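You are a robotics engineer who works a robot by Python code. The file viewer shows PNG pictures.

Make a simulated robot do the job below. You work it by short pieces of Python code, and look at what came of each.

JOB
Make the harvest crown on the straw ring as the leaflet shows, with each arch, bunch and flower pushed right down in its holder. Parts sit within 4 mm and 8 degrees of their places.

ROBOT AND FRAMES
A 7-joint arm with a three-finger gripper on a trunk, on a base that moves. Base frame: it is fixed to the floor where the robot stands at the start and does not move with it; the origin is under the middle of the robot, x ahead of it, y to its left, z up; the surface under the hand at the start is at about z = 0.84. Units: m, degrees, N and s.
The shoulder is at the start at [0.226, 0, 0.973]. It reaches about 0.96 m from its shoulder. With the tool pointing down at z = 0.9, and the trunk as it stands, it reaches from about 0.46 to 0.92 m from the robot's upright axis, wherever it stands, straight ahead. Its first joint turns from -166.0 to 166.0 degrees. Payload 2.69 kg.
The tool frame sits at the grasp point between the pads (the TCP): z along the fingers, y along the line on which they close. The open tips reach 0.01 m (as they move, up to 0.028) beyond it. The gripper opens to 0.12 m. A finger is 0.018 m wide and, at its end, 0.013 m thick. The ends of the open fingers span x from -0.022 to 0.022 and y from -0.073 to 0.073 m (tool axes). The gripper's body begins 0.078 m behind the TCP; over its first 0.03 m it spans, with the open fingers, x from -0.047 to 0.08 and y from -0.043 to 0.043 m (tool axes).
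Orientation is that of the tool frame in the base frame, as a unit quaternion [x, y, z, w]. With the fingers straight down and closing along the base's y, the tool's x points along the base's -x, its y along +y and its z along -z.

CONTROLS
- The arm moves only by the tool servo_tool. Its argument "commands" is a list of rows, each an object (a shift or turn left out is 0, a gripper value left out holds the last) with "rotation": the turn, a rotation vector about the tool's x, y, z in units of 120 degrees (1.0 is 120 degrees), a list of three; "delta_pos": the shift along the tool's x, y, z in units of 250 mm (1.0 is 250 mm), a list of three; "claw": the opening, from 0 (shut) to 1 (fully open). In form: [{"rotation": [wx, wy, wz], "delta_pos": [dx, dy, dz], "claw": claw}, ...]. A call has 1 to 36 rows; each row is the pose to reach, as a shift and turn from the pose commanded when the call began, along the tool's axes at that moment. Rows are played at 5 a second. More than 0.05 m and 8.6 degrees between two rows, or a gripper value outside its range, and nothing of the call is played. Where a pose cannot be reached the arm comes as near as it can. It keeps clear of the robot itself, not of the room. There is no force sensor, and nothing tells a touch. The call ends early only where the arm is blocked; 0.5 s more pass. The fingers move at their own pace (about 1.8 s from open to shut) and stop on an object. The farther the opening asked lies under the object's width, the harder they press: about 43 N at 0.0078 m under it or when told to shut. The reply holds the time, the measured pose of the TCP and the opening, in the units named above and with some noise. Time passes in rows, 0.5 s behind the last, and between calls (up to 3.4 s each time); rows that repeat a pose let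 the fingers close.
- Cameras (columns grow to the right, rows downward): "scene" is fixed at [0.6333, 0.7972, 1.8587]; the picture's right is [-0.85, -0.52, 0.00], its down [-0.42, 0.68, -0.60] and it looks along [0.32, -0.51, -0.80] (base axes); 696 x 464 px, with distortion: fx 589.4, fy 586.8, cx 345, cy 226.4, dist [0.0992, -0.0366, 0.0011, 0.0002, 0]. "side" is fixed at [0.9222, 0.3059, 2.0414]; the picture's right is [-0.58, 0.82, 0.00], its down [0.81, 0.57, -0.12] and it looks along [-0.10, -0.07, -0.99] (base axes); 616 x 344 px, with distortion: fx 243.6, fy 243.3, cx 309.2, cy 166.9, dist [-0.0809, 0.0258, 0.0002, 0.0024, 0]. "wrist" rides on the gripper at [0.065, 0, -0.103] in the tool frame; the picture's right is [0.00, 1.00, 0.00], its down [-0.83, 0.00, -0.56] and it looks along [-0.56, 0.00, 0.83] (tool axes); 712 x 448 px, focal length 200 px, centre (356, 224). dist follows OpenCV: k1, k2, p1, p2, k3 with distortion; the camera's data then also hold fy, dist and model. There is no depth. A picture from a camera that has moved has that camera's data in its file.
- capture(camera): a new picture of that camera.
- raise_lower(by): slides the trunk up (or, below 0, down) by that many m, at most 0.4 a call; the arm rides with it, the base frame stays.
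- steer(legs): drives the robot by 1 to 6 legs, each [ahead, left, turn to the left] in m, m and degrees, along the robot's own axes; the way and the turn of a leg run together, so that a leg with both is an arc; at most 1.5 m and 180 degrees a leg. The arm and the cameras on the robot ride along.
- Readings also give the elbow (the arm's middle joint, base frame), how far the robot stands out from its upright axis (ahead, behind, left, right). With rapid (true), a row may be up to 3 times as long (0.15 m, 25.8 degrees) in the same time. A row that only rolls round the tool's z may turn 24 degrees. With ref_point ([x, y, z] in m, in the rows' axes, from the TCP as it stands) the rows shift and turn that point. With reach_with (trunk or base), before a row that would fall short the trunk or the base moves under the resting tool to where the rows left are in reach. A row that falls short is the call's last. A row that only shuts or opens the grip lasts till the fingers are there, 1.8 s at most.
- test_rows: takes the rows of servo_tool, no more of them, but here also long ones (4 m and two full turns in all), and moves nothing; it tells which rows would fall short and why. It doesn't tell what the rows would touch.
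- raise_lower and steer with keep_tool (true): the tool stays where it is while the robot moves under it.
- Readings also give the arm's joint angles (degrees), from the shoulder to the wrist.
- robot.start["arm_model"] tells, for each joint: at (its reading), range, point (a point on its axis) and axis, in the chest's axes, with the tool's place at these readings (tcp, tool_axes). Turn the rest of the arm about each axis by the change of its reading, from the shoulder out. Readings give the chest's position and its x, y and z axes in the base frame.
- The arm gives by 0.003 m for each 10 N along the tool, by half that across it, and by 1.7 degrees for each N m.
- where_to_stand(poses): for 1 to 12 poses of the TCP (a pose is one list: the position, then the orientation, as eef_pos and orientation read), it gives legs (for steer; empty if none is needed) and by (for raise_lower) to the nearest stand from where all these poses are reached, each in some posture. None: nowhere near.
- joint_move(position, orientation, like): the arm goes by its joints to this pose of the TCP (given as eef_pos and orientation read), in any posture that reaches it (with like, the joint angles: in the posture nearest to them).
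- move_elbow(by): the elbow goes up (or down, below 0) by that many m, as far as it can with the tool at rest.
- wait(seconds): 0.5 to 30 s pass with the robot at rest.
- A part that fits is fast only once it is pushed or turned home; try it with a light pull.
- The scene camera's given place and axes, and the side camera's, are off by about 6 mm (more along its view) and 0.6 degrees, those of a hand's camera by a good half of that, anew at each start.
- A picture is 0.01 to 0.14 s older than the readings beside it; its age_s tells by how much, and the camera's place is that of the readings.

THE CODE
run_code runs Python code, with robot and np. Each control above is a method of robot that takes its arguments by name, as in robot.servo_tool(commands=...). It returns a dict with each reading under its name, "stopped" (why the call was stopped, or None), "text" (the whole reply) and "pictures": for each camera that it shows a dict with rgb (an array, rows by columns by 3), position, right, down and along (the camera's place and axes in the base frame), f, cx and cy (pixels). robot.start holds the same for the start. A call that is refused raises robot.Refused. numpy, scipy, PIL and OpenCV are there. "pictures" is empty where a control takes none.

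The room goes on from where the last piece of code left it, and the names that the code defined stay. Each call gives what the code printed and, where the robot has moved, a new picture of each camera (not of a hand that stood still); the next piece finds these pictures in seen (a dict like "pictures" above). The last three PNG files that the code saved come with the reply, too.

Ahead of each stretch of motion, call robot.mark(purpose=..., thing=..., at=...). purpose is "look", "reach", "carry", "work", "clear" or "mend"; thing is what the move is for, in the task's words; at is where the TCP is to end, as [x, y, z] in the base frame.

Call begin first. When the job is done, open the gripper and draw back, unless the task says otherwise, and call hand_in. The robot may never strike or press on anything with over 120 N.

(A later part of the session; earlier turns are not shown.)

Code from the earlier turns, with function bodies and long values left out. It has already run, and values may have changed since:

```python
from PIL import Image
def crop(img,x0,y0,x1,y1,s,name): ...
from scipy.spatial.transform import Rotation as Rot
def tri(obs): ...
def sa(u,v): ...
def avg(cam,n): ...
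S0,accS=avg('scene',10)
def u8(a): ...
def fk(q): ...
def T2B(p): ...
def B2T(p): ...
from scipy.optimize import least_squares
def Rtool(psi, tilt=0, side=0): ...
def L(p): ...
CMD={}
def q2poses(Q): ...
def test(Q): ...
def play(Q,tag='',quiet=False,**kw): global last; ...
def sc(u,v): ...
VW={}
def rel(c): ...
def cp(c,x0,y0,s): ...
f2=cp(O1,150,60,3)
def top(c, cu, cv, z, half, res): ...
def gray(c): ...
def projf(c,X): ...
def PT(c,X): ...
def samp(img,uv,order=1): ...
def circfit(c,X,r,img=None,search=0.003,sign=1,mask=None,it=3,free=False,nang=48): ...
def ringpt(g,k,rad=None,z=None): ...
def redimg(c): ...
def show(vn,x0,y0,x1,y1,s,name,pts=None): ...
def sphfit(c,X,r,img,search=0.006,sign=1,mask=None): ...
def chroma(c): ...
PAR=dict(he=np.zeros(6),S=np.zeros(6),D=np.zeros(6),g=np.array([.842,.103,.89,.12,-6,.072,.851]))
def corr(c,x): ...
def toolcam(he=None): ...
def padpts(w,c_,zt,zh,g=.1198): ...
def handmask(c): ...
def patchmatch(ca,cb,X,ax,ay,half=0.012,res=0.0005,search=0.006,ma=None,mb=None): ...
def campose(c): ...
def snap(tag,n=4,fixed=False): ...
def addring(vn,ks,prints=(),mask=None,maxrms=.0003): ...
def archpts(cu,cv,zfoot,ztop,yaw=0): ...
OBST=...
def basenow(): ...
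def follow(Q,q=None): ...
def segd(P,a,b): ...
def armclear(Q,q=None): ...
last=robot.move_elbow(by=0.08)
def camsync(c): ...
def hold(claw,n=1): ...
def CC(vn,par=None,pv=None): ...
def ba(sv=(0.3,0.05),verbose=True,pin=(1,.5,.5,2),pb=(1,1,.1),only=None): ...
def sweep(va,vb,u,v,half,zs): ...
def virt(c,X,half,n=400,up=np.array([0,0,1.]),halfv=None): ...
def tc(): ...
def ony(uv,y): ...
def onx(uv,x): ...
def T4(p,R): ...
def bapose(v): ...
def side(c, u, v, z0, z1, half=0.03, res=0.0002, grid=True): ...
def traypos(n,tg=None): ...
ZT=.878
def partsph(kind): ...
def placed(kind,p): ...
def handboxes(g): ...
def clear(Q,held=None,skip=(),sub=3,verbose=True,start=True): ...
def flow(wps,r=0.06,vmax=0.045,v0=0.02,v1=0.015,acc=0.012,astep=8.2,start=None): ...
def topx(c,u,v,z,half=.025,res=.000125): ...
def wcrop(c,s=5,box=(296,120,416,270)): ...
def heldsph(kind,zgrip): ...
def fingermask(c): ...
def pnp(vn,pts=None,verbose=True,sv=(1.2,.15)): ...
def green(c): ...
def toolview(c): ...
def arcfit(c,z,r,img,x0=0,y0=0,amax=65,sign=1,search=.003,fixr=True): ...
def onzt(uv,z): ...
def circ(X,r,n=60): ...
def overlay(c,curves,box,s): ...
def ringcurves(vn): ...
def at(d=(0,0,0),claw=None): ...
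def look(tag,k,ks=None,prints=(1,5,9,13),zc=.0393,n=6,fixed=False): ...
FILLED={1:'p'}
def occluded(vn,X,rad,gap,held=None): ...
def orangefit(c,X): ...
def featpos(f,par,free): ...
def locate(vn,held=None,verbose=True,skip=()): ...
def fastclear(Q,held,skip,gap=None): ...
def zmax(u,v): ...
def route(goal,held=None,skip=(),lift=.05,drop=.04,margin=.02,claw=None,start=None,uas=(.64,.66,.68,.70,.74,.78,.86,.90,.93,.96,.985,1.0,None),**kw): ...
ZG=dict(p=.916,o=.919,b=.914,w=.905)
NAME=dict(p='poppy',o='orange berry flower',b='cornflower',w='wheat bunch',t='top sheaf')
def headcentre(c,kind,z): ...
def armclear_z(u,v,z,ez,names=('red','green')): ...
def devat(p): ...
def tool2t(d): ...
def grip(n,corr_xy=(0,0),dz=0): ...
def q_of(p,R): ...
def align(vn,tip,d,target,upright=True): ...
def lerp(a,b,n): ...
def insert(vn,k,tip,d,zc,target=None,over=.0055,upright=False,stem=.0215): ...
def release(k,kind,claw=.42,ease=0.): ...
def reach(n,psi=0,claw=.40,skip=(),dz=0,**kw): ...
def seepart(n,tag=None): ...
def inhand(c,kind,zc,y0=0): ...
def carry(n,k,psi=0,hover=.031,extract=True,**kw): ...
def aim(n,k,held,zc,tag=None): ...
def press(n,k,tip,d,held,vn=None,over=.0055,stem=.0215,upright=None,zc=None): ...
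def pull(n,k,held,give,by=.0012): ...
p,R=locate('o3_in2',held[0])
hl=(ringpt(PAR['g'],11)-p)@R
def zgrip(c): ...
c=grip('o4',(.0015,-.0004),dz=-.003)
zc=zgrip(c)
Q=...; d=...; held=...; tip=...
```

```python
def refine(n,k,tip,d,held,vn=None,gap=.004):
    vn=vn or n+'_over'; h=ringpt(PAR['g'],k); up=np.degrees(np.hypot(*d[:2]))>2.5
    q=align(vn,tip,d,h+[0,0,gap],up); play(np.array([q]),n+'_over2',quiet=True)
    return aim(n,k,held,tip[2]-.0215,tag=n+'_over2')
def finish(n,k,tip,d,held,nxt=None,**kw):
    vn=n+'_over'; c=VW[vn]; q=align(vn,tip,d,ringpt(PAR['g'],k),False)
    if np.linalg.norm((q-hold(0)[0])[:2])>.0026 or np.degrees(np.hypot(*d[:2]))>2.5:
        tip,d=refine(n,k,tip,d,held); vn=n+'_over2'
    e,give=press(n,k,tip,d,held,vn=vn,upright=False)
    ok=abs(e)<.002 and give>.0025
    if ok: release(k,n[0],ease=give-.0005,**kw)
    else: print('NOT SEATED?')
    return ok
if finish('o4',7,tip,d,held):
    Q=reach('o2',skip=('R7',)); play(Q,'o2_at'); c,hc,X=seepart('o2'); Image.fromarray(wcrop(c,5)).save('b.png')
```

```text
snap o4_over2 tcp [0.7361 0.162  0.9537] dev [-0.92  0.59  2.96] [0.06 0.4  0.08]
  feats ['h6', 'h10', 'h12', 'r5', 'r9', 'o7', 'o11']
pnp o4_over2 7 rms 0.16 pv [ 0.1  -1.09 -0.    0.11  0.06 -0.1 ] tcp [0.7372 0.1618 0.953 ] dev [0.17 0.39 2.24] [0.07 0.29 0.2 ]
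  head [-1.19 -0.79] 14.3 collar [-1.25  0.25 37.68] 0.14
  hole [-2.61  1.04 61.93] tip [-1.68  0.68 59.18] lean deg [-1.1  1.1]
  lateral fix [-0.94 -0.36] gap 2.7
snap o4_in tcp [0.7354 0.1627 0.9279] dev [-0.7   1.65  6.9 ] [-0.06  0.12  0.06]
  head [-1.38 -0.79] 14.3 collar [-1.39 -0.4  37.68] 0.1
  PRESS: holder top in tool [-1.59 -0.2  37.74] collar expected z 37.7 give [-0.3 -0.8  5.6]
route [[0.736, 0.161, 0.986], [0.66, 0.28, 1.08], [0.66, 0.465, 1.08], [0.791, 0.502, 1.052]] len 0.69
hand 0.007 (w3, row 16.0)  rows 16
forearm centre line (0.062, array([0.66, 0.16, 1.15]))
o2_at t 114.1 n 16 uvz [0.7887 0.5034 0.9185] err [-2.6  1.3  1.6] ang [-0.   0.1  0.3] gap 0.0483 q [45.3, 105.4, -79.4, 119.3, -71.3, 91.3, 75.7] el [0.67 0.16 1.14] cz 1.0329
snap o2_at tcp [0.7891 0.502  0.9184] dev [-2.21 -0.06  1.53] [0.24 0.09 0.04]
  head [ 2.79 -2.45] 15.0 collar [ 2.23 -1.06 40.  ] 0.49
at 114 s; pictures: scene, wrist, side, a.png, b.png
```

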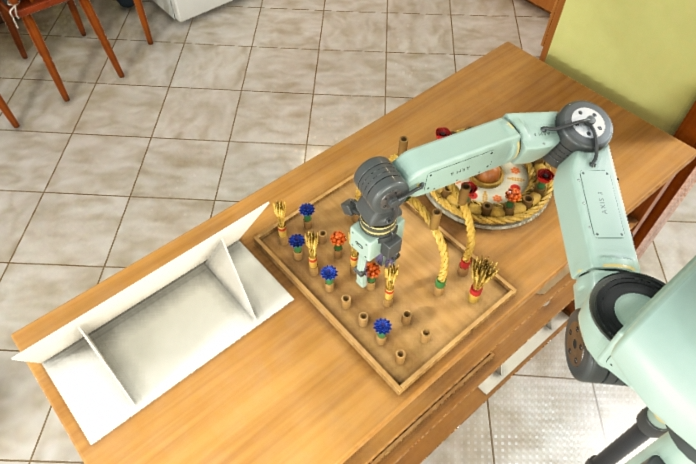

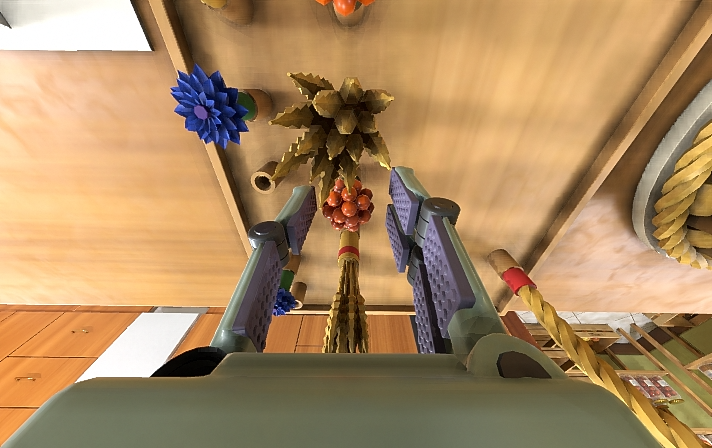

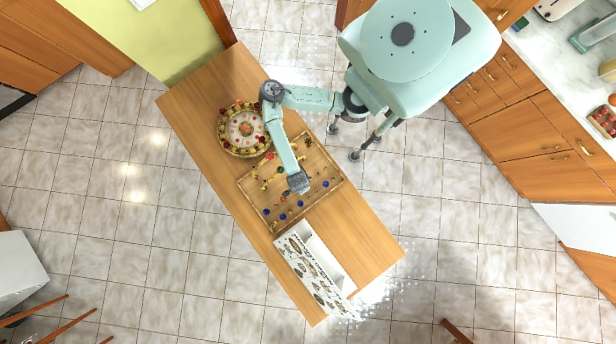

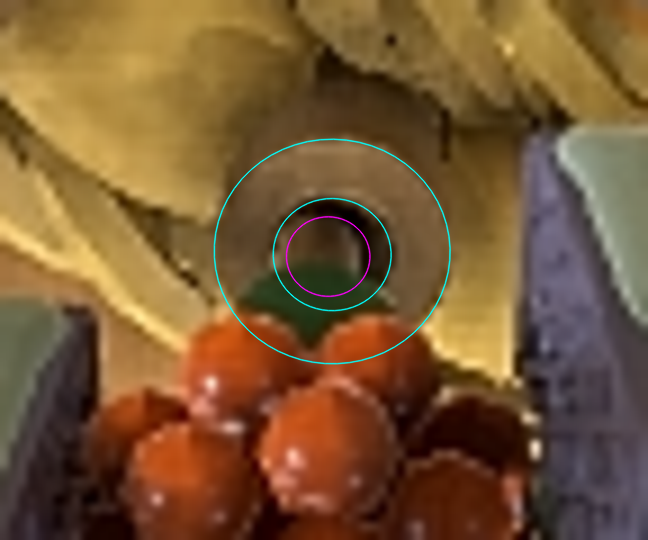

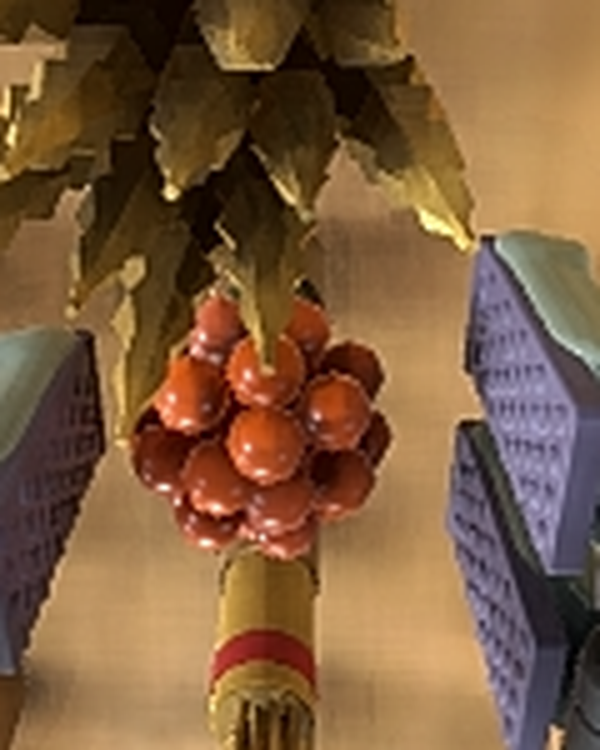

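```python
c=grip('o2',(.0026,-.0018),dz=-.002); zc=zgrip(c); print(zc)
if .030<last['finger_gap']<.034:
    Q,held=carry('o2',15); play(Q,'o2_over'); tip,d=aim('o2',15,held,zc)
```

```text
o2_grip t 115.0 n 2 uvz [0.7925 0.5042 0.9169] err [-1.4  0.3  2. ] ang [0.1 0.1 0.3] gap 0.032 q [44.9, 105.3, -79.8, 118.8, -71.6, 91.1, 75.5] el [0.67 0.16 1.14] cz 1.0329
snap o2_grip tcp [0.7924 0.5036 0.9181] dev [-1.51 -0.29  3.15] [0.19 0.12 0.06]
0.03918837460734045
route [[0.794, 0.504, 0.995], [0.86, 0.465, 1.16], [0.86, 0.28, 1.16], [0.944, 0.047, 1.004]] len 0.75
hand 0.016 (w3, row 1.0) part 0.007 (ringh, row 17.0) rows 18
o2_over t 119.9 n 22 uvz [0.9433 0.0488 0.9632] err [-1.   1.7  2.6] ang [0.1 0.1 0.2] gap 0.0315 q [62.7, 101.9, -81.6, 60.5, -83.4, 103.2, -0.5] el [0.6  0.09 1.12] cz 1.0341
snap o2_over tcp [0.9426 0.0488 0.9616] dev [-1.71  1.73  1.08] [ 0.08  0.   -0.02]
  feats ['h0', 'h3', 'h4', 'h8', 'h10', 'r1', 'r5', 'r9', 'o3', 'o11']
pnp o2_over 10 rms 0.10 pv [ 1.05 -0.81 -0.8  -0.15 -0.08 -0.24] tcp [0.9435 0.048  0.962 ] dev [-0.85  0.86  1.46] [0.28 0.15 0.14]
  head [-0.49 -1.19] 14.3 collar [-1.22 -2.6  39.19] 0.1
  hole [ 2.69  0.47 70.97] tip [-1.61 -3.76 60.69] lean deg [-1.1 -3.1]
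at 120 s; pictures: scene, wrist, side, a.png
```

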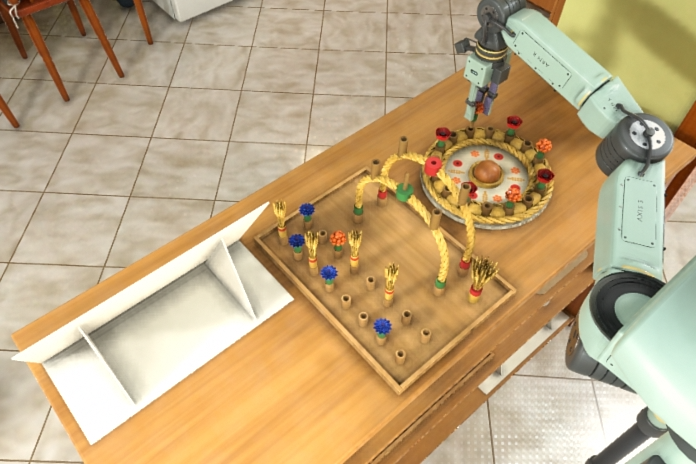

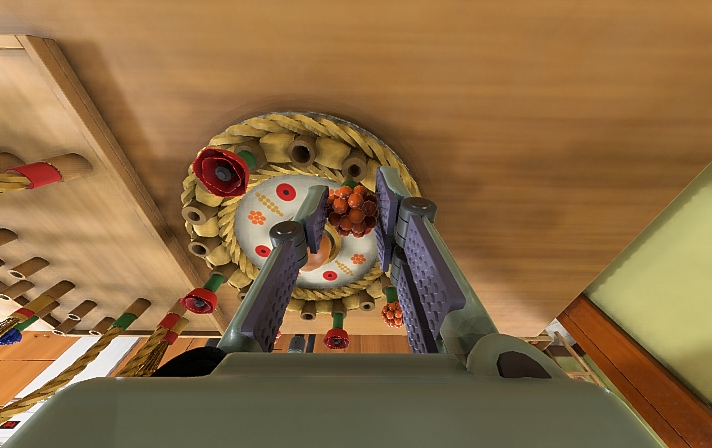

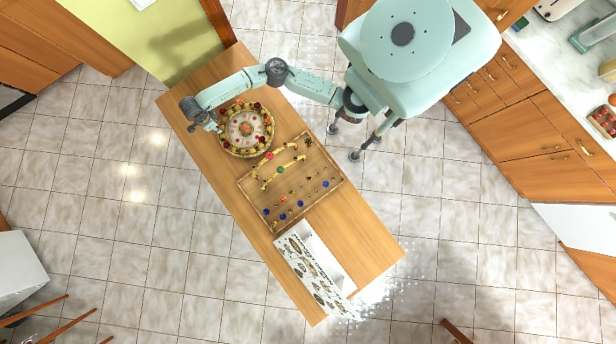

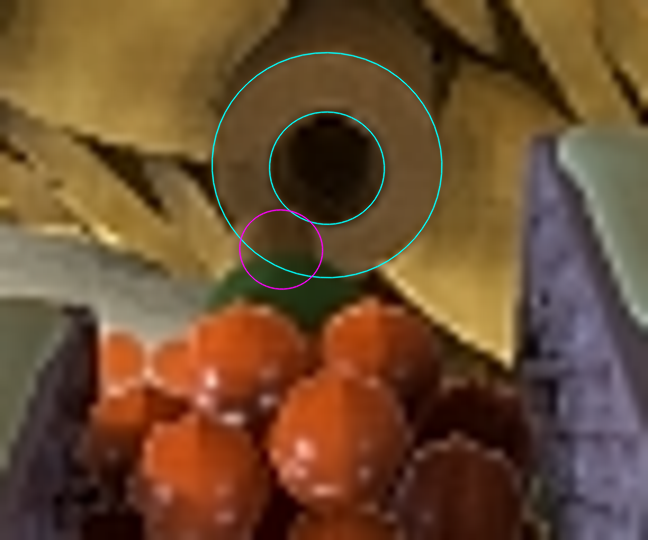

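```python
for nm,obs in dict(pin=[sa(669,252),f2(374,628)],ghubtop=[sa(661,316),f2(410,552)]).items():
    obs=[(CC('S'),*obs[0][1:]),(CC('over1'),*obs[1][1:])]; X,e=tri(obs); print(nm,B2T(X),e)
if finish('o2',15,tip,d,held):
    Q=reach('o1',skip=('R15',),dz=.05,drop=.02); play(Q,'o1_pre'); c=snap('o1_pre',4)
    Q2=flow([(*Q[-1][:2],Q[-1][2]-.05,0,0,0)]); armclear(Q2)
```

```text
pin [0.8184 0.4092 1.099 ] [0.00025292134766452415, 0.00025292134766443514]
ghubtop [0.8181 0.4088 1.0563] [0.00017316947882250818, 0.00017316947882241405]
snap o2_over2 tcp [0.9473 0.0483 0.9562] dev [-0.07  1.79  1.8 ] [0.34 0.02 0.01]
  feats ['h0', 'h3', 'h4', 'h8', 'h10', 'r1', 'r5', 'r9', 'o3', 'o11']
pnp o2_over2 10 rms 0.10 pv [ 0.8  -1.07 -0.78 -0.14 -0.07 -0.15] tcp [0.9483 0.0477 0.9565] dev [1.   1.16 2.07] [0.48 0.17 0.1 ]
  head [-2.12 -0.44] 14.8 collar [-1.06 -2.88 39.19] 0.13
  hole [-3.55 -3.46 65.29] tip [-1.36 -4.19 60.69] lean deg [-0.8 -3.5]
  lateral fix [-2.1  -0.96] gap 4.6
snap o2_in tcp [0.9446 0.0477 0.9277] dev [-0.62  2.1   4.88] [-0.06  0.14 -0.02]
  head [-0.55 -1.03] 14.7 collar [-1.65 -2.42 39.19] 0.11
  PRESS: holder top in tool [-1.2  -3.37 37.16] collar expected z 39.2 give [ 0.2 -0.1  3.5]
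NOT SEATED?
at 122 s; pictures: scene, wrist, side, a.png
```

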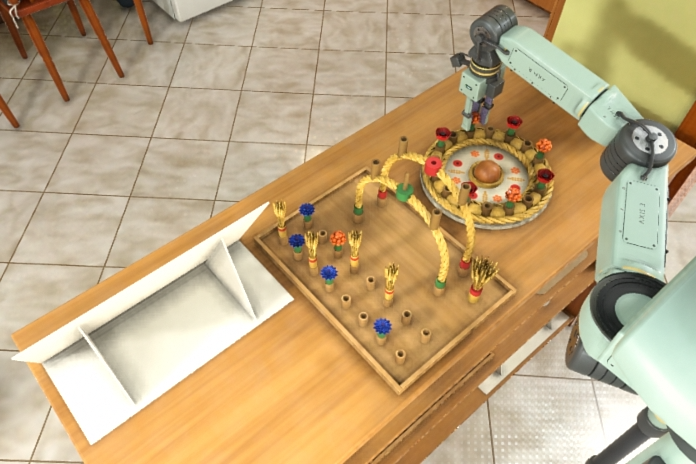

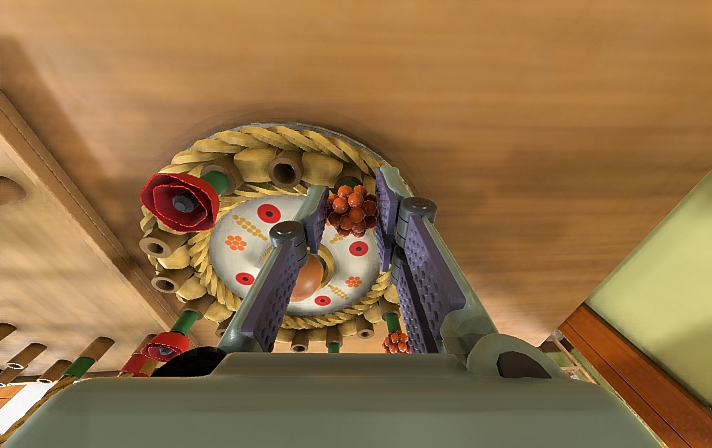

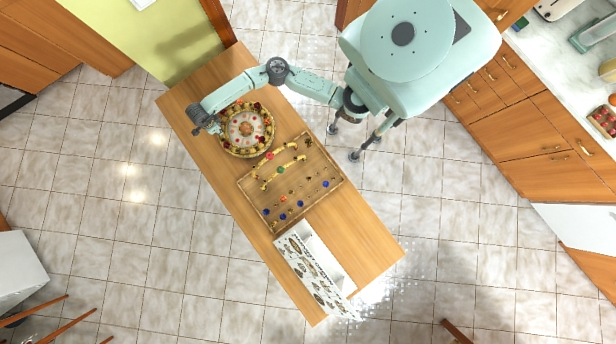

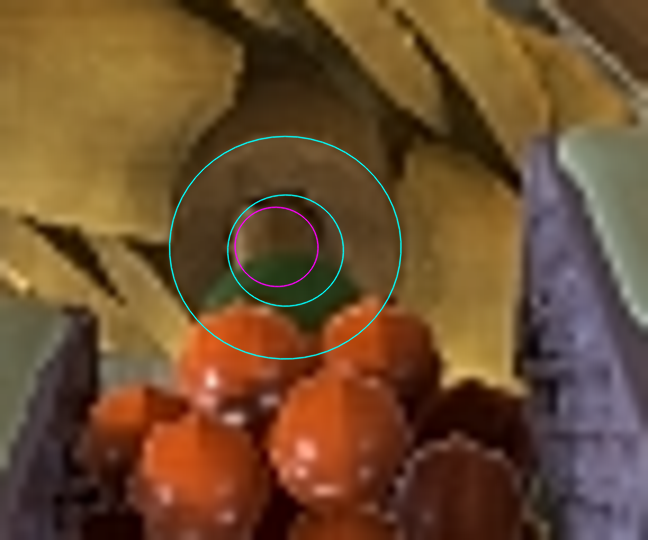

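```python
def release(k,kind,claw=.42,ease=0.,more=0.):
    rows=([at((0,0,-more))]*2 if more else [])+([at((0,0,ease))] if ease else [])+[at((0,0,ease),claw)]
    if not more: robot.mark(purpose='clear',thing=NAME[kind],at=L(T2B(rows[-1][:3]+[0,0,.04])))
    play(np.array(rows),'rel%s'%k,quiet=True)
    if isinstance(k,int): OBST['R%d'%k]=placed(kind,ringpt(PAR['g'],k)); FILLED[k]=kind
def finish(n,k,tip,d,held,**kw):
    vn=n+'_over'; c=VW[vn]; q=align(vn,tip,d,ringpt(PAR['g'],k),False)
    if np.linalg.norm((q-hold(0)[0])[:2])>.0026 or np.degrees(np.hypot(*d[:2]))>2.5:
        tip,d=refine(n,k,tip,d,held); vn=n+'_over2'
    e,give=press(n,k,tip,d,held,vn=vn,upright=False,over=.0062)
    ok=-.004<e<.0018 and give>.0025
    if ok: release(k,n[0],ease=give-.0005,more=.0055-give if give<.004 else 0,**kw)
    else: print('NOT SEATED?')
    return ok
OBST['green']=np.r_[archpts(.818,.409,.85,1.066),[[.818,.409,z,.004] for z in (1.07,1.08,1.095)]]
release(15,'o',ease=.003,more=.002)
Q=reach('o1',skip=('R15',),dz=.05,drop=.02); play(Q,'o1_pre'); c=snap('o1_pre',4)
Q2=flow([(*Q[-1][:2],Q[-1][2]-.05,0,0,0)]); F=armclear(Q2)
```

```text
route [[0.945, 0.046, 0.986], [0.985, 0.28, 1.04], [0.985, 0.465, 1.04], [0.891, 0.503, 1.011]] len 0.64
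hand 0.010 (ringh, row 0.0)  rows 16
forearm centre line (0.101, array([0.68, 0.21, 1.2 ]))
o1_pre t 126.7 n 16 uvz [0.8909 0.5048 0.9705] err [-0.2  2.   4.1] ang [-0.  -0.1 -0.1] gap 0.0484 q [36.8, 106.7, -79.3, 96.2, -72.2, 98.4, 62.5] el [0.7  0.21 1.14] cz 1.0336
snap o1_pre tcp [0.8905 0.504  0.9696] dev [-0.59  1.24  3.21] [-0.   -0.04 -0.04]
arm clearance 0.008 at row 2; max ik err 0.0000; end q [ 37. 103. -83. 100. -76.  94.  63.] elbow [0.7  0.2  1.12]
at 127 s; pictures: scene, wrist, side
```

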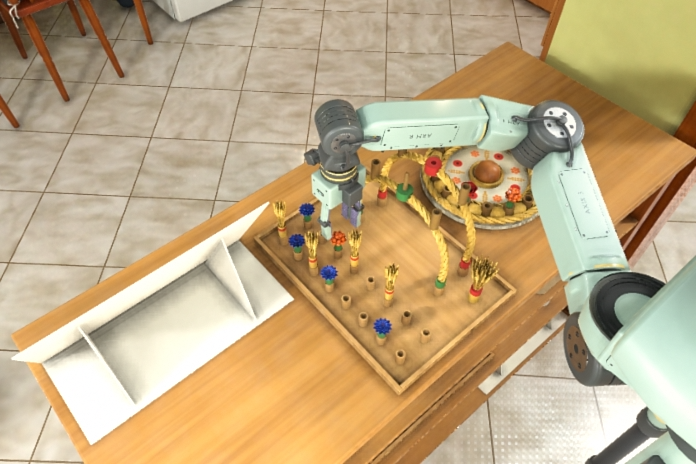

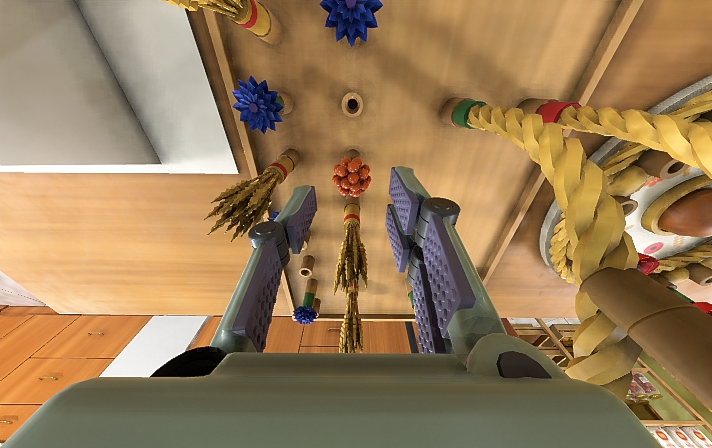

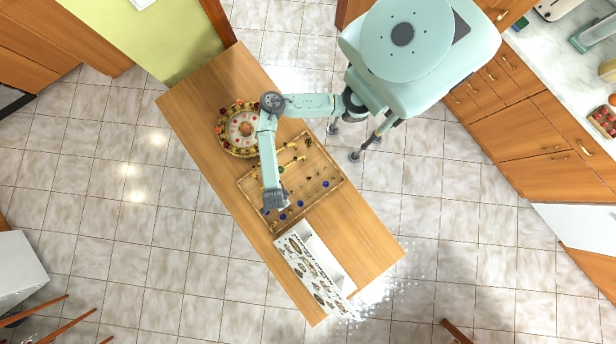

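```python
last=robot.move_elbow(by=0.07); print(last['joint angles'],B2T(last['elbow'])); c=snap('o1_pre2',4)
hc=headcentre.__wrapped__ if hasattr(headcentre,'__wrapped__') else None
def trayhole(c,n,search=.004):
    cc=CC(c['tag']); o=circfit(cc,np.r_[traypos(n),ZT],.005,free=True,search=search); return o['X'][:2]-traypos(n),o['r'],o['rms']
off,r_,e=trayhole(c,'p1'); print(off*1000,r_,e)
tgt=np.r_[traypos('o1')+off+[.0006,-.0007],ZG['o']]; d_=tgt-c['tcp']; print(d_*1000)
Q2=flow([(*(B2T(CMD['p'])+d_),0,0,0)]); F=armclear(Q2)
play(Q2,'o1_at'); c,hc,X=seepart('o1')
```

```text
[38.0, 119.8, -90.6, 96.1, -60.4, 86.5, 57.1] [0.6689 0.2183 1.2109]
snap o1_pre2 tcp [0.8907 0.5037 0.9697] dev [-0.36  0.87  3.35] [ 0.    0.08 -0.05]
[-0.9635  0.7323] 0.005399826591485504 0.00020169821438262119
[  0.698    1.0777 -53.2307]
arm clearance 0.026 at row 2; max ik err 0.0000; end q [ 37. 116. -95.  99. -65.  81.  59.] elbow [0.68 0.21 1.19]
o1_at t 128.8 n 3 uvz [0.892  0.5033 0.916 ] err [ 0.2 -0.6  2.8] ang [-0. -0.  0.] gap 0.0484 q [37.7, 107.4, -87.5, 99.5, -72.5, 89.6, 62.3] el [0.7  0.2  1.14] cz 1.0346
snap o1_at tcp [0.892  0.5039 0.9151] dev [0.2  0.04 1.96] [-0.08  0.06 -0.05]
  head [-1.06 -1.33] 16.5 collar [-0.18 -1.25 40.  ] 0.09
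at 129 s; pictures: scene, wrist, side
```

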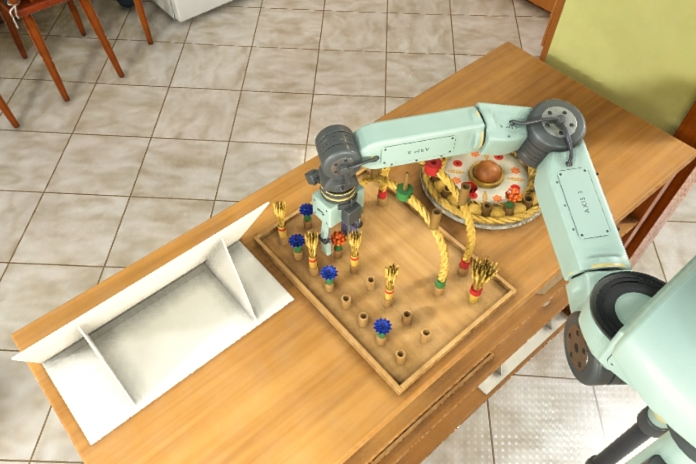

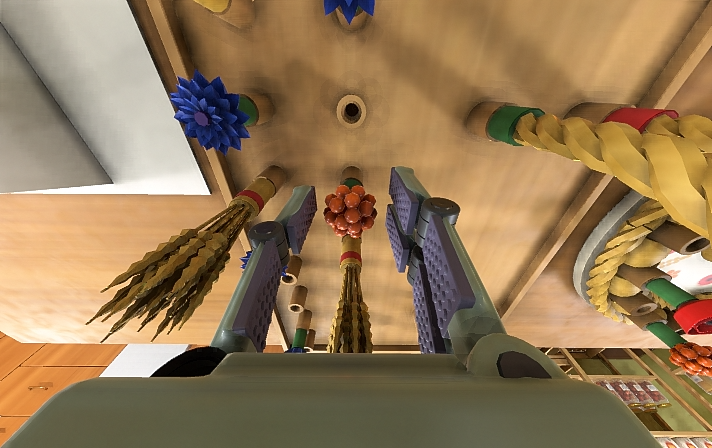

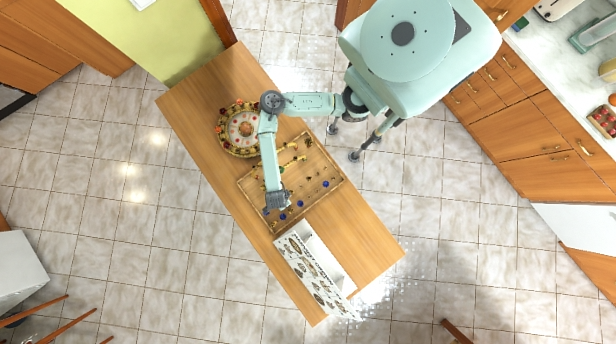

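```python
def ikj2(u,v,z,psi,j2,tilt=0,side=0):
    base,cz=basenow(); Rb=Rot.from_euler('z',base[2],degrees=True).as_matrix(); c=np.array([base[0],base[1],cz])+Rb@[.1246,0,0]; pl=Rb.T@(T2B([u,v,z])-c); Rl=Rb.T@Rtool(psi,tilt,side)
    def f(q): a,b,_=fk(q); return np.r_[(a-pl)*1000,Rot.from_matrix(Rl.T@b).as_rotvec()*300,(q[1]-j2)]
    q=least_squares(f,np.array([38,107,-87,99,-72,90,62-psi])).x; return q,B2T(c+fk(q)[2]@Rb.T)
def foreclear(p,names=('red','green')):
    P=np.concatenate([OBST[k] for k in names]); a=p[4]+(p[4]-p[5])/np.linalg.norm(p[4]-p[5])*.1; d=segd(P[:,:3],a,p[5])-P[:,3]; i=d.argmin(); return round(float(d[i]),3),P[i,:3].round(3)
print('now',foreclear(ikj2(.892,.504,.9155,0,107.4)[1]),'p1',foreclear(ikj2(.942,.504,.917,0,109)[1]),'p2',foreclear(ikj2(.792,.57,.917,0,108.3)[1]),'o2',foreclear(ikj2(.792,.504,.917,0,105.4)[1]),'ball',foreclear(ikj2(.996,.37,.884,0,113.8,10)[1]))
for n in ('w1','w2','w3','w4'):
    for j2 in (103,107): q,p=ikj2(*traypos(n),.918,0,j2); print(n,j2,q.round(0),foreclear(p))
Sn,_=avg('scene',6); Image.fromarray(np.hstack([np.array(Image.fromarray(u8(x['rgb'])).crop((340,130,480,300)).resize((700,850),Image.LANCZOS)) for x in (S0,Sn)])).save('a.png')
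```

```text
now (0.057, array([0.818, 0.409, 1.095])) p1 (0.069, array([0.817, 0.339, 1.071])) p2 (0.073, array([0.739, 0.339, 1.078])) o2 (0.063, array([0.739, 0.339, 1.078])) ball (0.064, array([0.895, 0.339, 1.078]))
w1 103 [ 18. 103. -90.  70. -78.  95.  52.] (0.04, array([0.817, 0.339, 1.071]))
w1 107 [ 18. 107. -95.  70. -72.  91.  51.] (0.06, array([0.817, 0.339, 1.071]))
w2 103 [ 28. 103. -85.  95. -77.  94.  68.] (0.042, array([0.818, 0.409, 1.095]))
w2 107 [ 28. 107. -88.  95. -73.  90.  67.] (0.054, array([0.818, 0.409, 1.095]))
w3 103 [ 41. 103. -81. 110. -75.  94.  70.] (0.049, array([0.818, 0.409, 1.095]))
w3 107 [ 42. 107. -84. 110. -72.  90.  69.] (0.056, array([0.818, 0.409, 1.095]))
w4 103 [ 47. 103. -76. 128. -71.  93.  83.] (0.059, array([0.739, 0.339, 1.078]))
w4 107 [ 48. 107. -78. 128. -69.  89.  82.] (0.071, array([0.739, 0.339, 1.078]))
at 129 s; pictures: a.png
```

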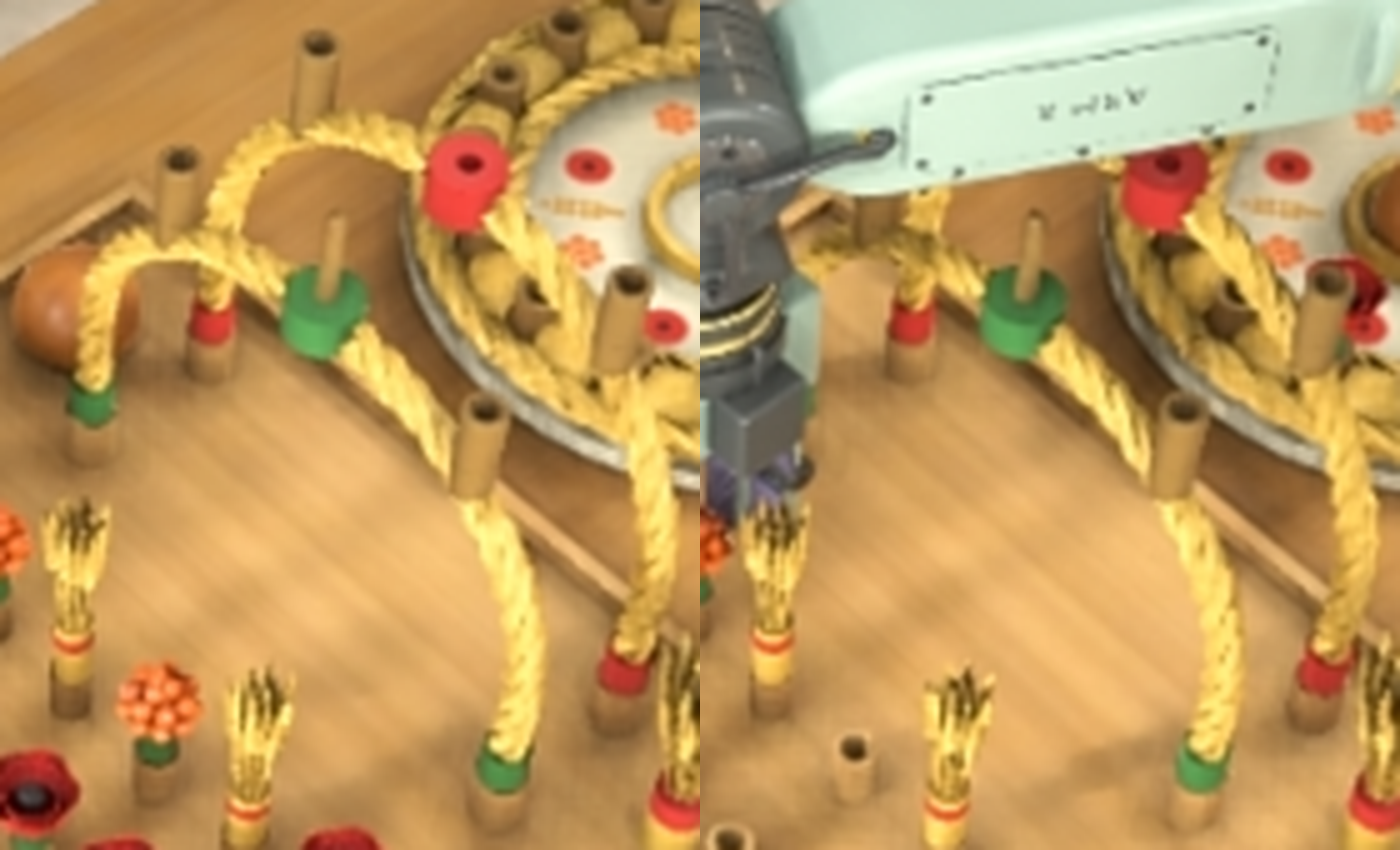

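```python
c=grip('o1'); zc=zgrip(c); print(zc); inhand(c,'o',zc)
if .030<last['finger_gap']<.034:
    Q,held=carry('o1',3); play(Q,'o1_over'); tip,d=aim('o1',3,held,zc)
```

```text
o1_grip t 129.7 n 1 uvz [0.8931 0.5027 0.916 ] err [ 1.3 -1.2  2.8] ang [-0. -0.  0.] gap 0.032 q [37.7, 107.4, -87.5, 99.4, -72.4, 89.6, 62.1] el [0.69 0.2  1.14] cz 1.0345
snap o1_grip tcp [0.8917 0.5036 0.9154] dev [-0.14 -0.29  2.27] [-0.07  0.07 -0.02]
0.0374143483360437
  head [-0.46 -1.  ] 14.7 collar [-0.02 -1.43 37.41] 0.14
route [[0.892, 0.504, 0.993], [0.985, 0.465, 1.02], [0.985, 0.28, 1.02], [0.896, 0.21, 1.004]] len 0.49
hand 0.018 (w2, row 0.0) part 0.007 (ringh, row 11.0) rows 12
o1_over t 133.4 n 16 uvz [0.8949 0.2122 0.9625] err [-0.7  2.2  1.6] ang [-0.  -0.  -0.1] gap 0.032 q [67.5, 106.3, -81.2, 92.5, -73.2, 97.8, 27.5] el [0.56 0.08 1.14] cz 1.0332
snap o1_over tcp [0.8958 0.2119 0.96  ] dev [ 0.21  1.99 -0.81] [-0.01  0.08 -0.12]
  feats ['h2', 'h10', 'h12', 'r1', 'r13', 'o11', 'o15']
pnp o1_over 7 rms 0.16 pv [ 0.51 -0.89 -1.23 -0.12  0.09 -0.05] tcp [0.897  0.2112 0.9607] dev [ 1.42  1.3  -0.16] [-0.05  0.2  -0.03]
  head [-1.06 -0.54] 14.4 collar [-0.74 -1.37 37.41] 0.15
  hole [-0.14  1.   69.64] tip [-0.88 -1.87 58.91] lean deg [-0.4 -1.3]
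at 133 s; pictures: scene, wrist, side, a.png
```

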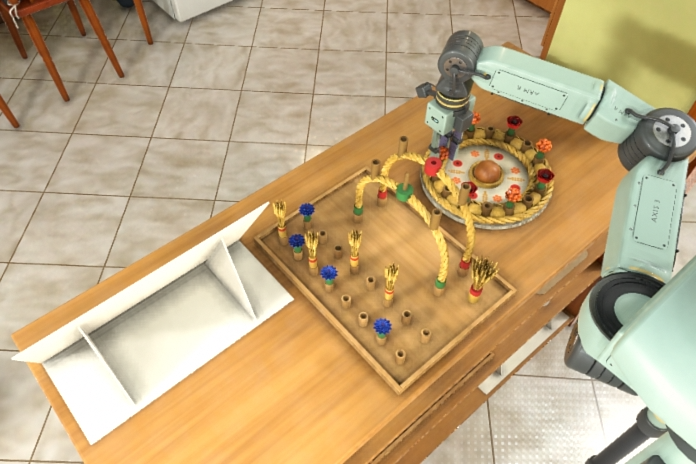

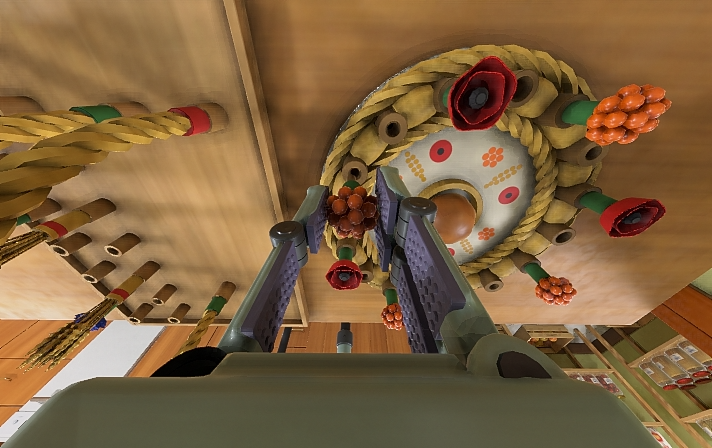

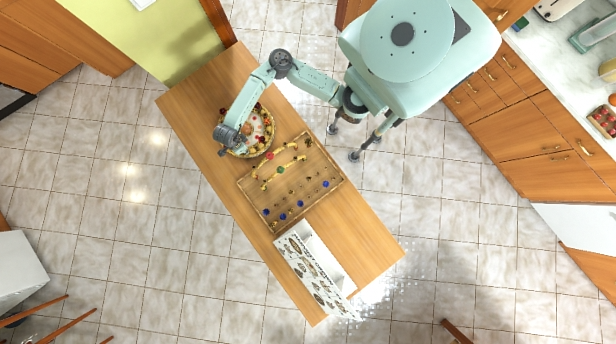

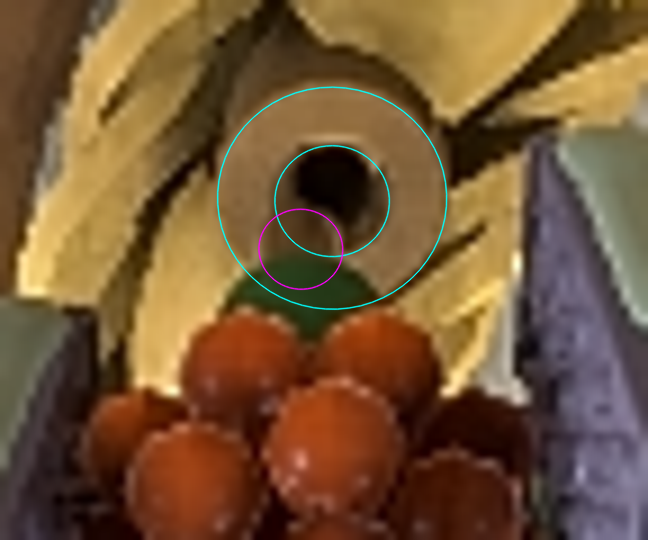

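```python
OBST['leaf']=np.array([[.913+.144*t,v,1.107-.258*t,.003] for t in np.linspace(0,1,40) for v in (.631,.645,.66,.7,.75)])
ZG['w']=.9165
if finish('o1',3,tip,d,held):
    Q=reach('w3',skip=('R3',),dz=.102,drop=.012,claw=.37); play(Q,'w3_pre'); c=snap('w3_pre',4)
    for n in ('p1','o1','o2','p2'): 
        try: off,r_,e=trayhole(c,n); print(n,off*1000,r_,e)
        except Exception as ex: print(n,ex)
    Image.fromarray(wcrop(c,5,(296,100,416,250))).save('b.png')
```

```text
snap o1_over2 tcp [0.8973 0.2087 0.9541] dev [ 0.98  1.63 -0.05] [ 0.03  0.03 -0.17]
  feats ['h2', 'h10', 'h12', 'r1', 'r13', 'o11', 'o15']
pnp o1_over2 7 rms 0.08 pv [ 0.53 -0.06 -0.15  0.04  0.07 -0.16] tcp [0.8975 0.208  0.9541] dev [ 1.19  0.96 -0.  ] [ 0.06 -0.01  0.01]
  head [-0.93 -0.42] 14.3 collar [-0.64 -1.41 37.41] 0.1
  hole [-0.87 -2.1  63.07] tip [-0.73 -1.94 58.91] lean deg [-0.2 -1.4]
  lateral fix [-0.14  0.16] gap 4.2
snap o1_in tcp [0.8959 0.2083 0.9284] dev [-0.28  1.08  6.1 ] [ 0.16 -0.16 -0.01]
  head [-0.71 -0.88] 14.5 collar [-0.23 -1.22 37.41] 0.05
  PRESS: holder top in tool [ 0.11 -2.11 37.07] collar expected z 37.4 give [-0.9 -0.2  5.9]
route [[0.896, 0.207, 0.988], [0.86, 0.28, 1.14], [0.86, 0.465, 1.14], [0.841, 0.502, 1.116]] len 0.56
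hand 0.015 (ringh, row 0.0)  rows 14
forearm centre line (0.158, array([0.63, 0.21, 1.25]))
w3_pre t 139.4 n 14 uvz [0.843  0.5038 1.024 ] err [1.8 1.4 5.2] ang [-0.   0.1 -0. ] gap 0.0443 q [41.3, 114.4, -75.3, 101.5, -62.7, 98.3, 65.6] el [0.67 0.19 1.19] cz 1.0337
snap w3_pre tcp [0.8421 0.5035 1.0229] dev [0.89 1.12 4.09] [ 0.01  0.14 -0.07]
p1 [0.2264 0.5511] 0.00612418858504234 9.974463170112557e-05
o1 [-0.6685  0.6837] 0.005437349655231119 0.00019599650551735837
o2 [ 1.6246 -0.9973] 0.004311761232865406 0.00037858495231510216
p2 [ 1.7955 -5.0985] 0.005018319165449326 0.00042490824928074003
at 139 s; pictures: scene, wrist, side, a.png, b.png
```

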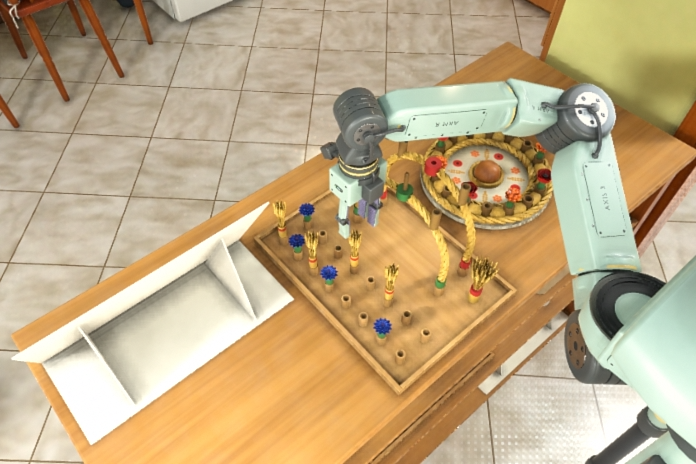

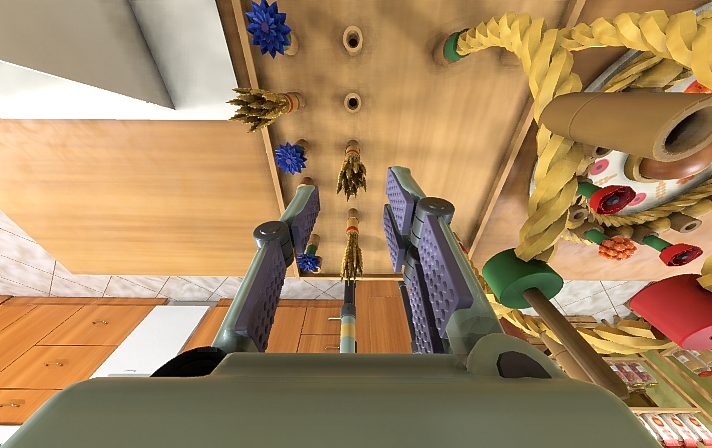

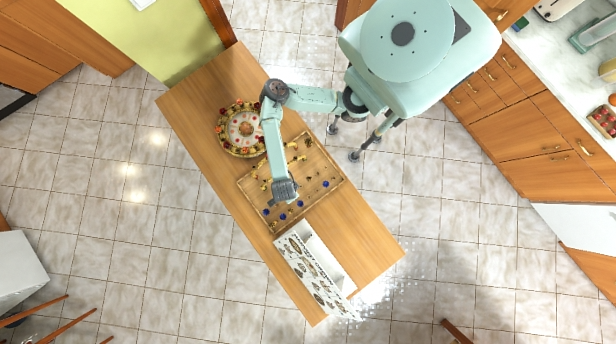

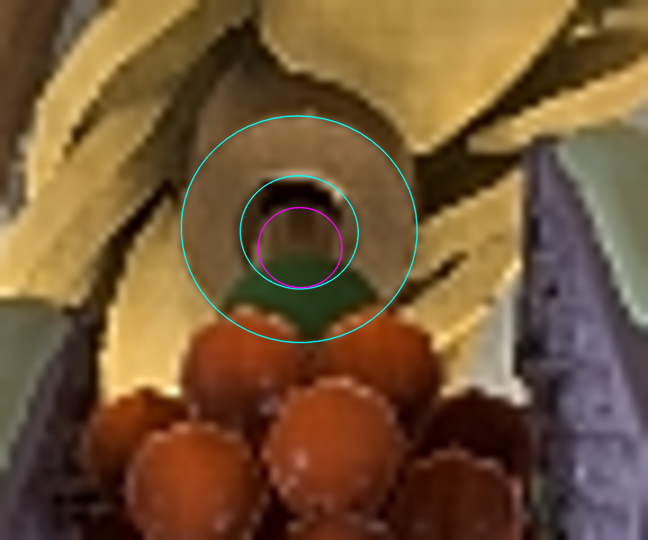

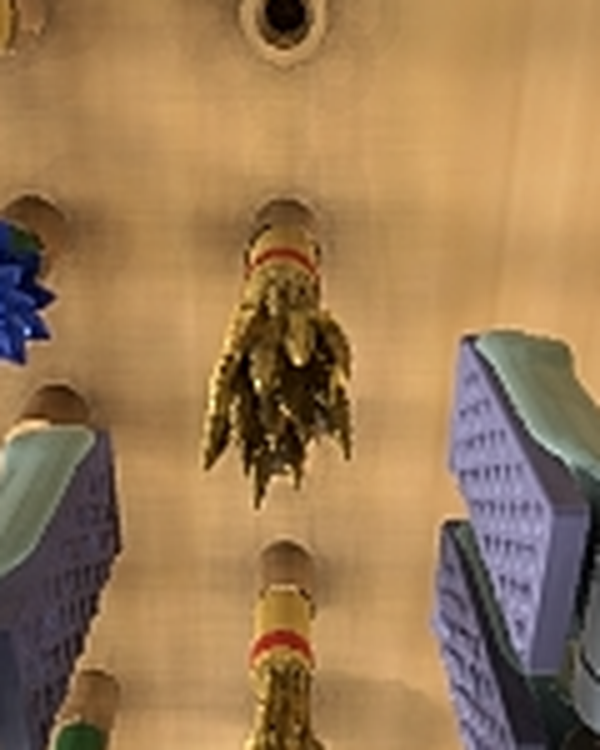

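```python
def down_to(n,c,off,z):
    tgt=np.r_[traypos(n)+off+[.0006,-.0007],z]; cur=(c['tcp']*[1,1,.5]+B2T(c['rd']['eef_pos'])*[0,0,.5]); d_=tgt-cur; print(d_*1000)
    Q2=flow([(*(B2T(CMD['p'])+d_*[1,1,.15]),0,0,0,None,.005),(*(B2T(CMD['p'])+d_),0,0,0)],vmax=.03); F=armclear(Q2); print(foreclear(F[-1][1])); return Q2
Q2=down_to('w3',c,np.array([-.0005,.0006]),.919); play(Q2,'w3_at'); c=snap('w3_at',4,True); Image.fromarray(wcrop(c,4,(276,140,436,370))).save('a.png')
crop(u8(c['S']['rgb']),325,195,395,280,9,'b.png')
```

```text
[  -0.21      1.0724 -104.4499]
arm clearance 0.012 at row 3; max ik err 0.0000; end q [ 42. 107. -85. 110. -72.  89.  69.] elbow [0.68 0.18 1.14]
(0.054, array([0.818, 0.409, 1.095]))
w3_at t 140.6 n 4 uvz [0.8415 0.5047 0.9172] err [0.5 1.2 2.8] ang [-0.   0.1 -0. ] gap 0.0443 q [41.6, 107.3, -84.1, 109.3, -71.6, 89.8, 68.7] el [0.68 0.18 1.14] cz 1.033
snap w3_at tcp [0.842  0.5047 0.9154] dev [1.03 1.19 1.08] [-0.01  0.26 -0.06]
at 141 s; pictures: scene, wrist, side, a.png, b.png
```

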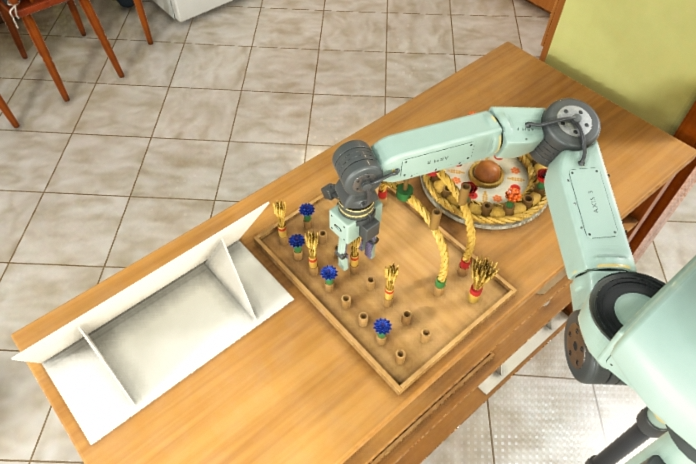

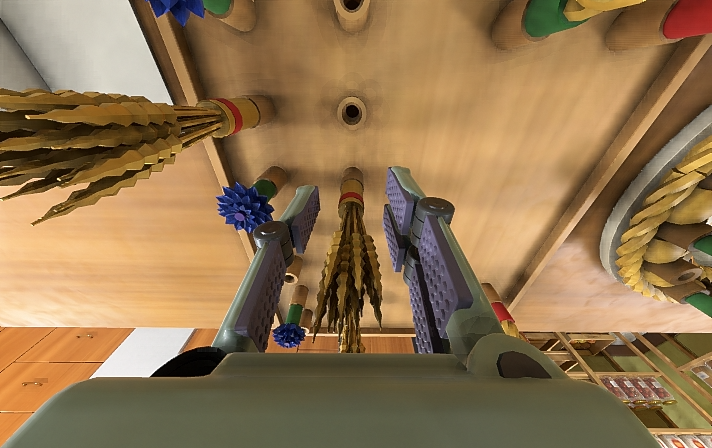

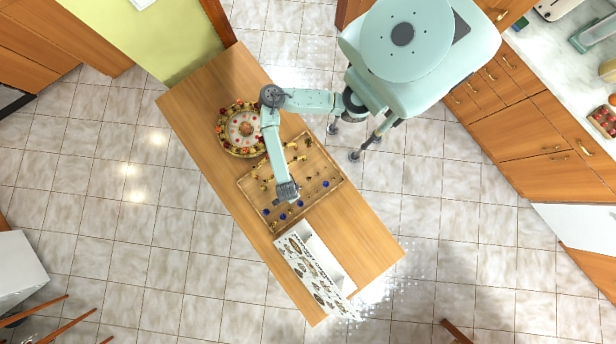

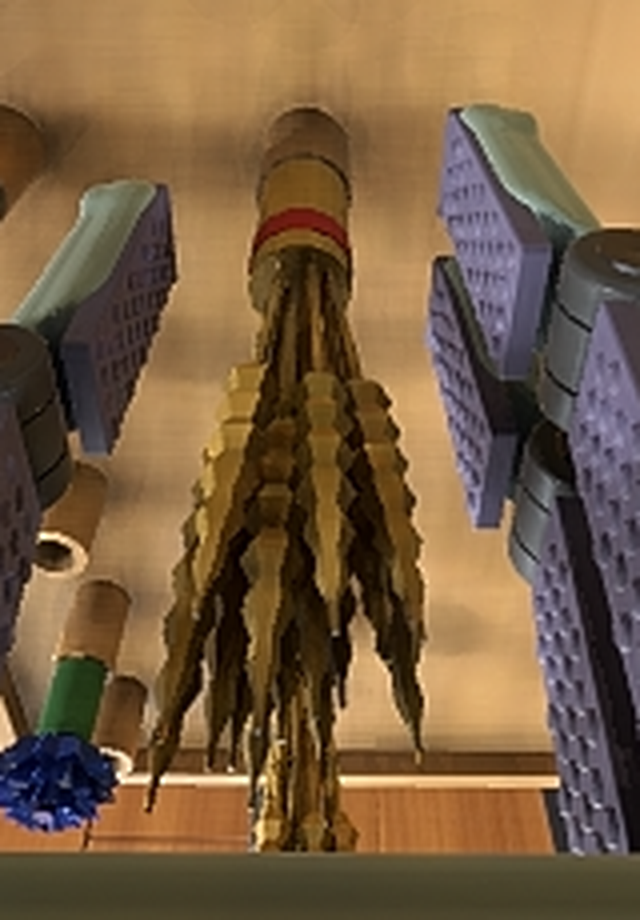

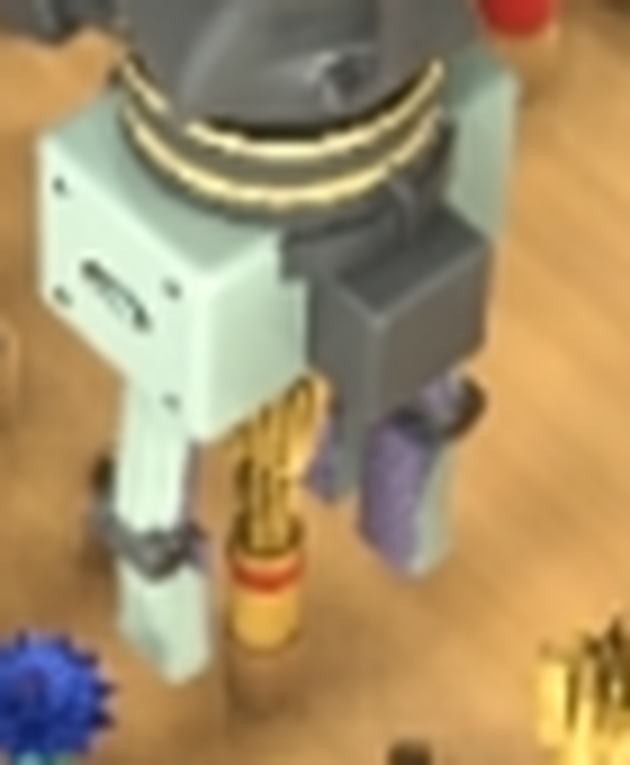

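```python
c=grip('w3'); zc=zgrip(c); print(zc)
Image.fromarray(np.hstack([wcrop(VW[v_],4,(286,150,426,360)) for v_ in ('w3_at','w3_grip')])).save('a.png')
Image.fromarray(np.hstack([wcrop(VW[v_],12,(326,160,381,225)) for v_ in ('w3_at','w3_grip')])).save('b.png')
```

```text
w3_grip t 141.7 n 1 uvz [0.8413 0.5047 0.9171] err [0.3 1.3 2.7] ang [-0.   0.1 -0. ] gap 0.0197 q [41.6, 107.3, -84.1, 109.3, -71.7, 89.7, 68.7] el [0.68 0.18 1.14] cz 1.0329
snap w3_grip tcp [0.8419 0.5048 0.9154] dev [0.94 1.29 1.06] [ 0.01  0.24 -0.05]
0.037957792965686986
at 142 s; pictures: scene, wrist, side, a.png, b.png
```

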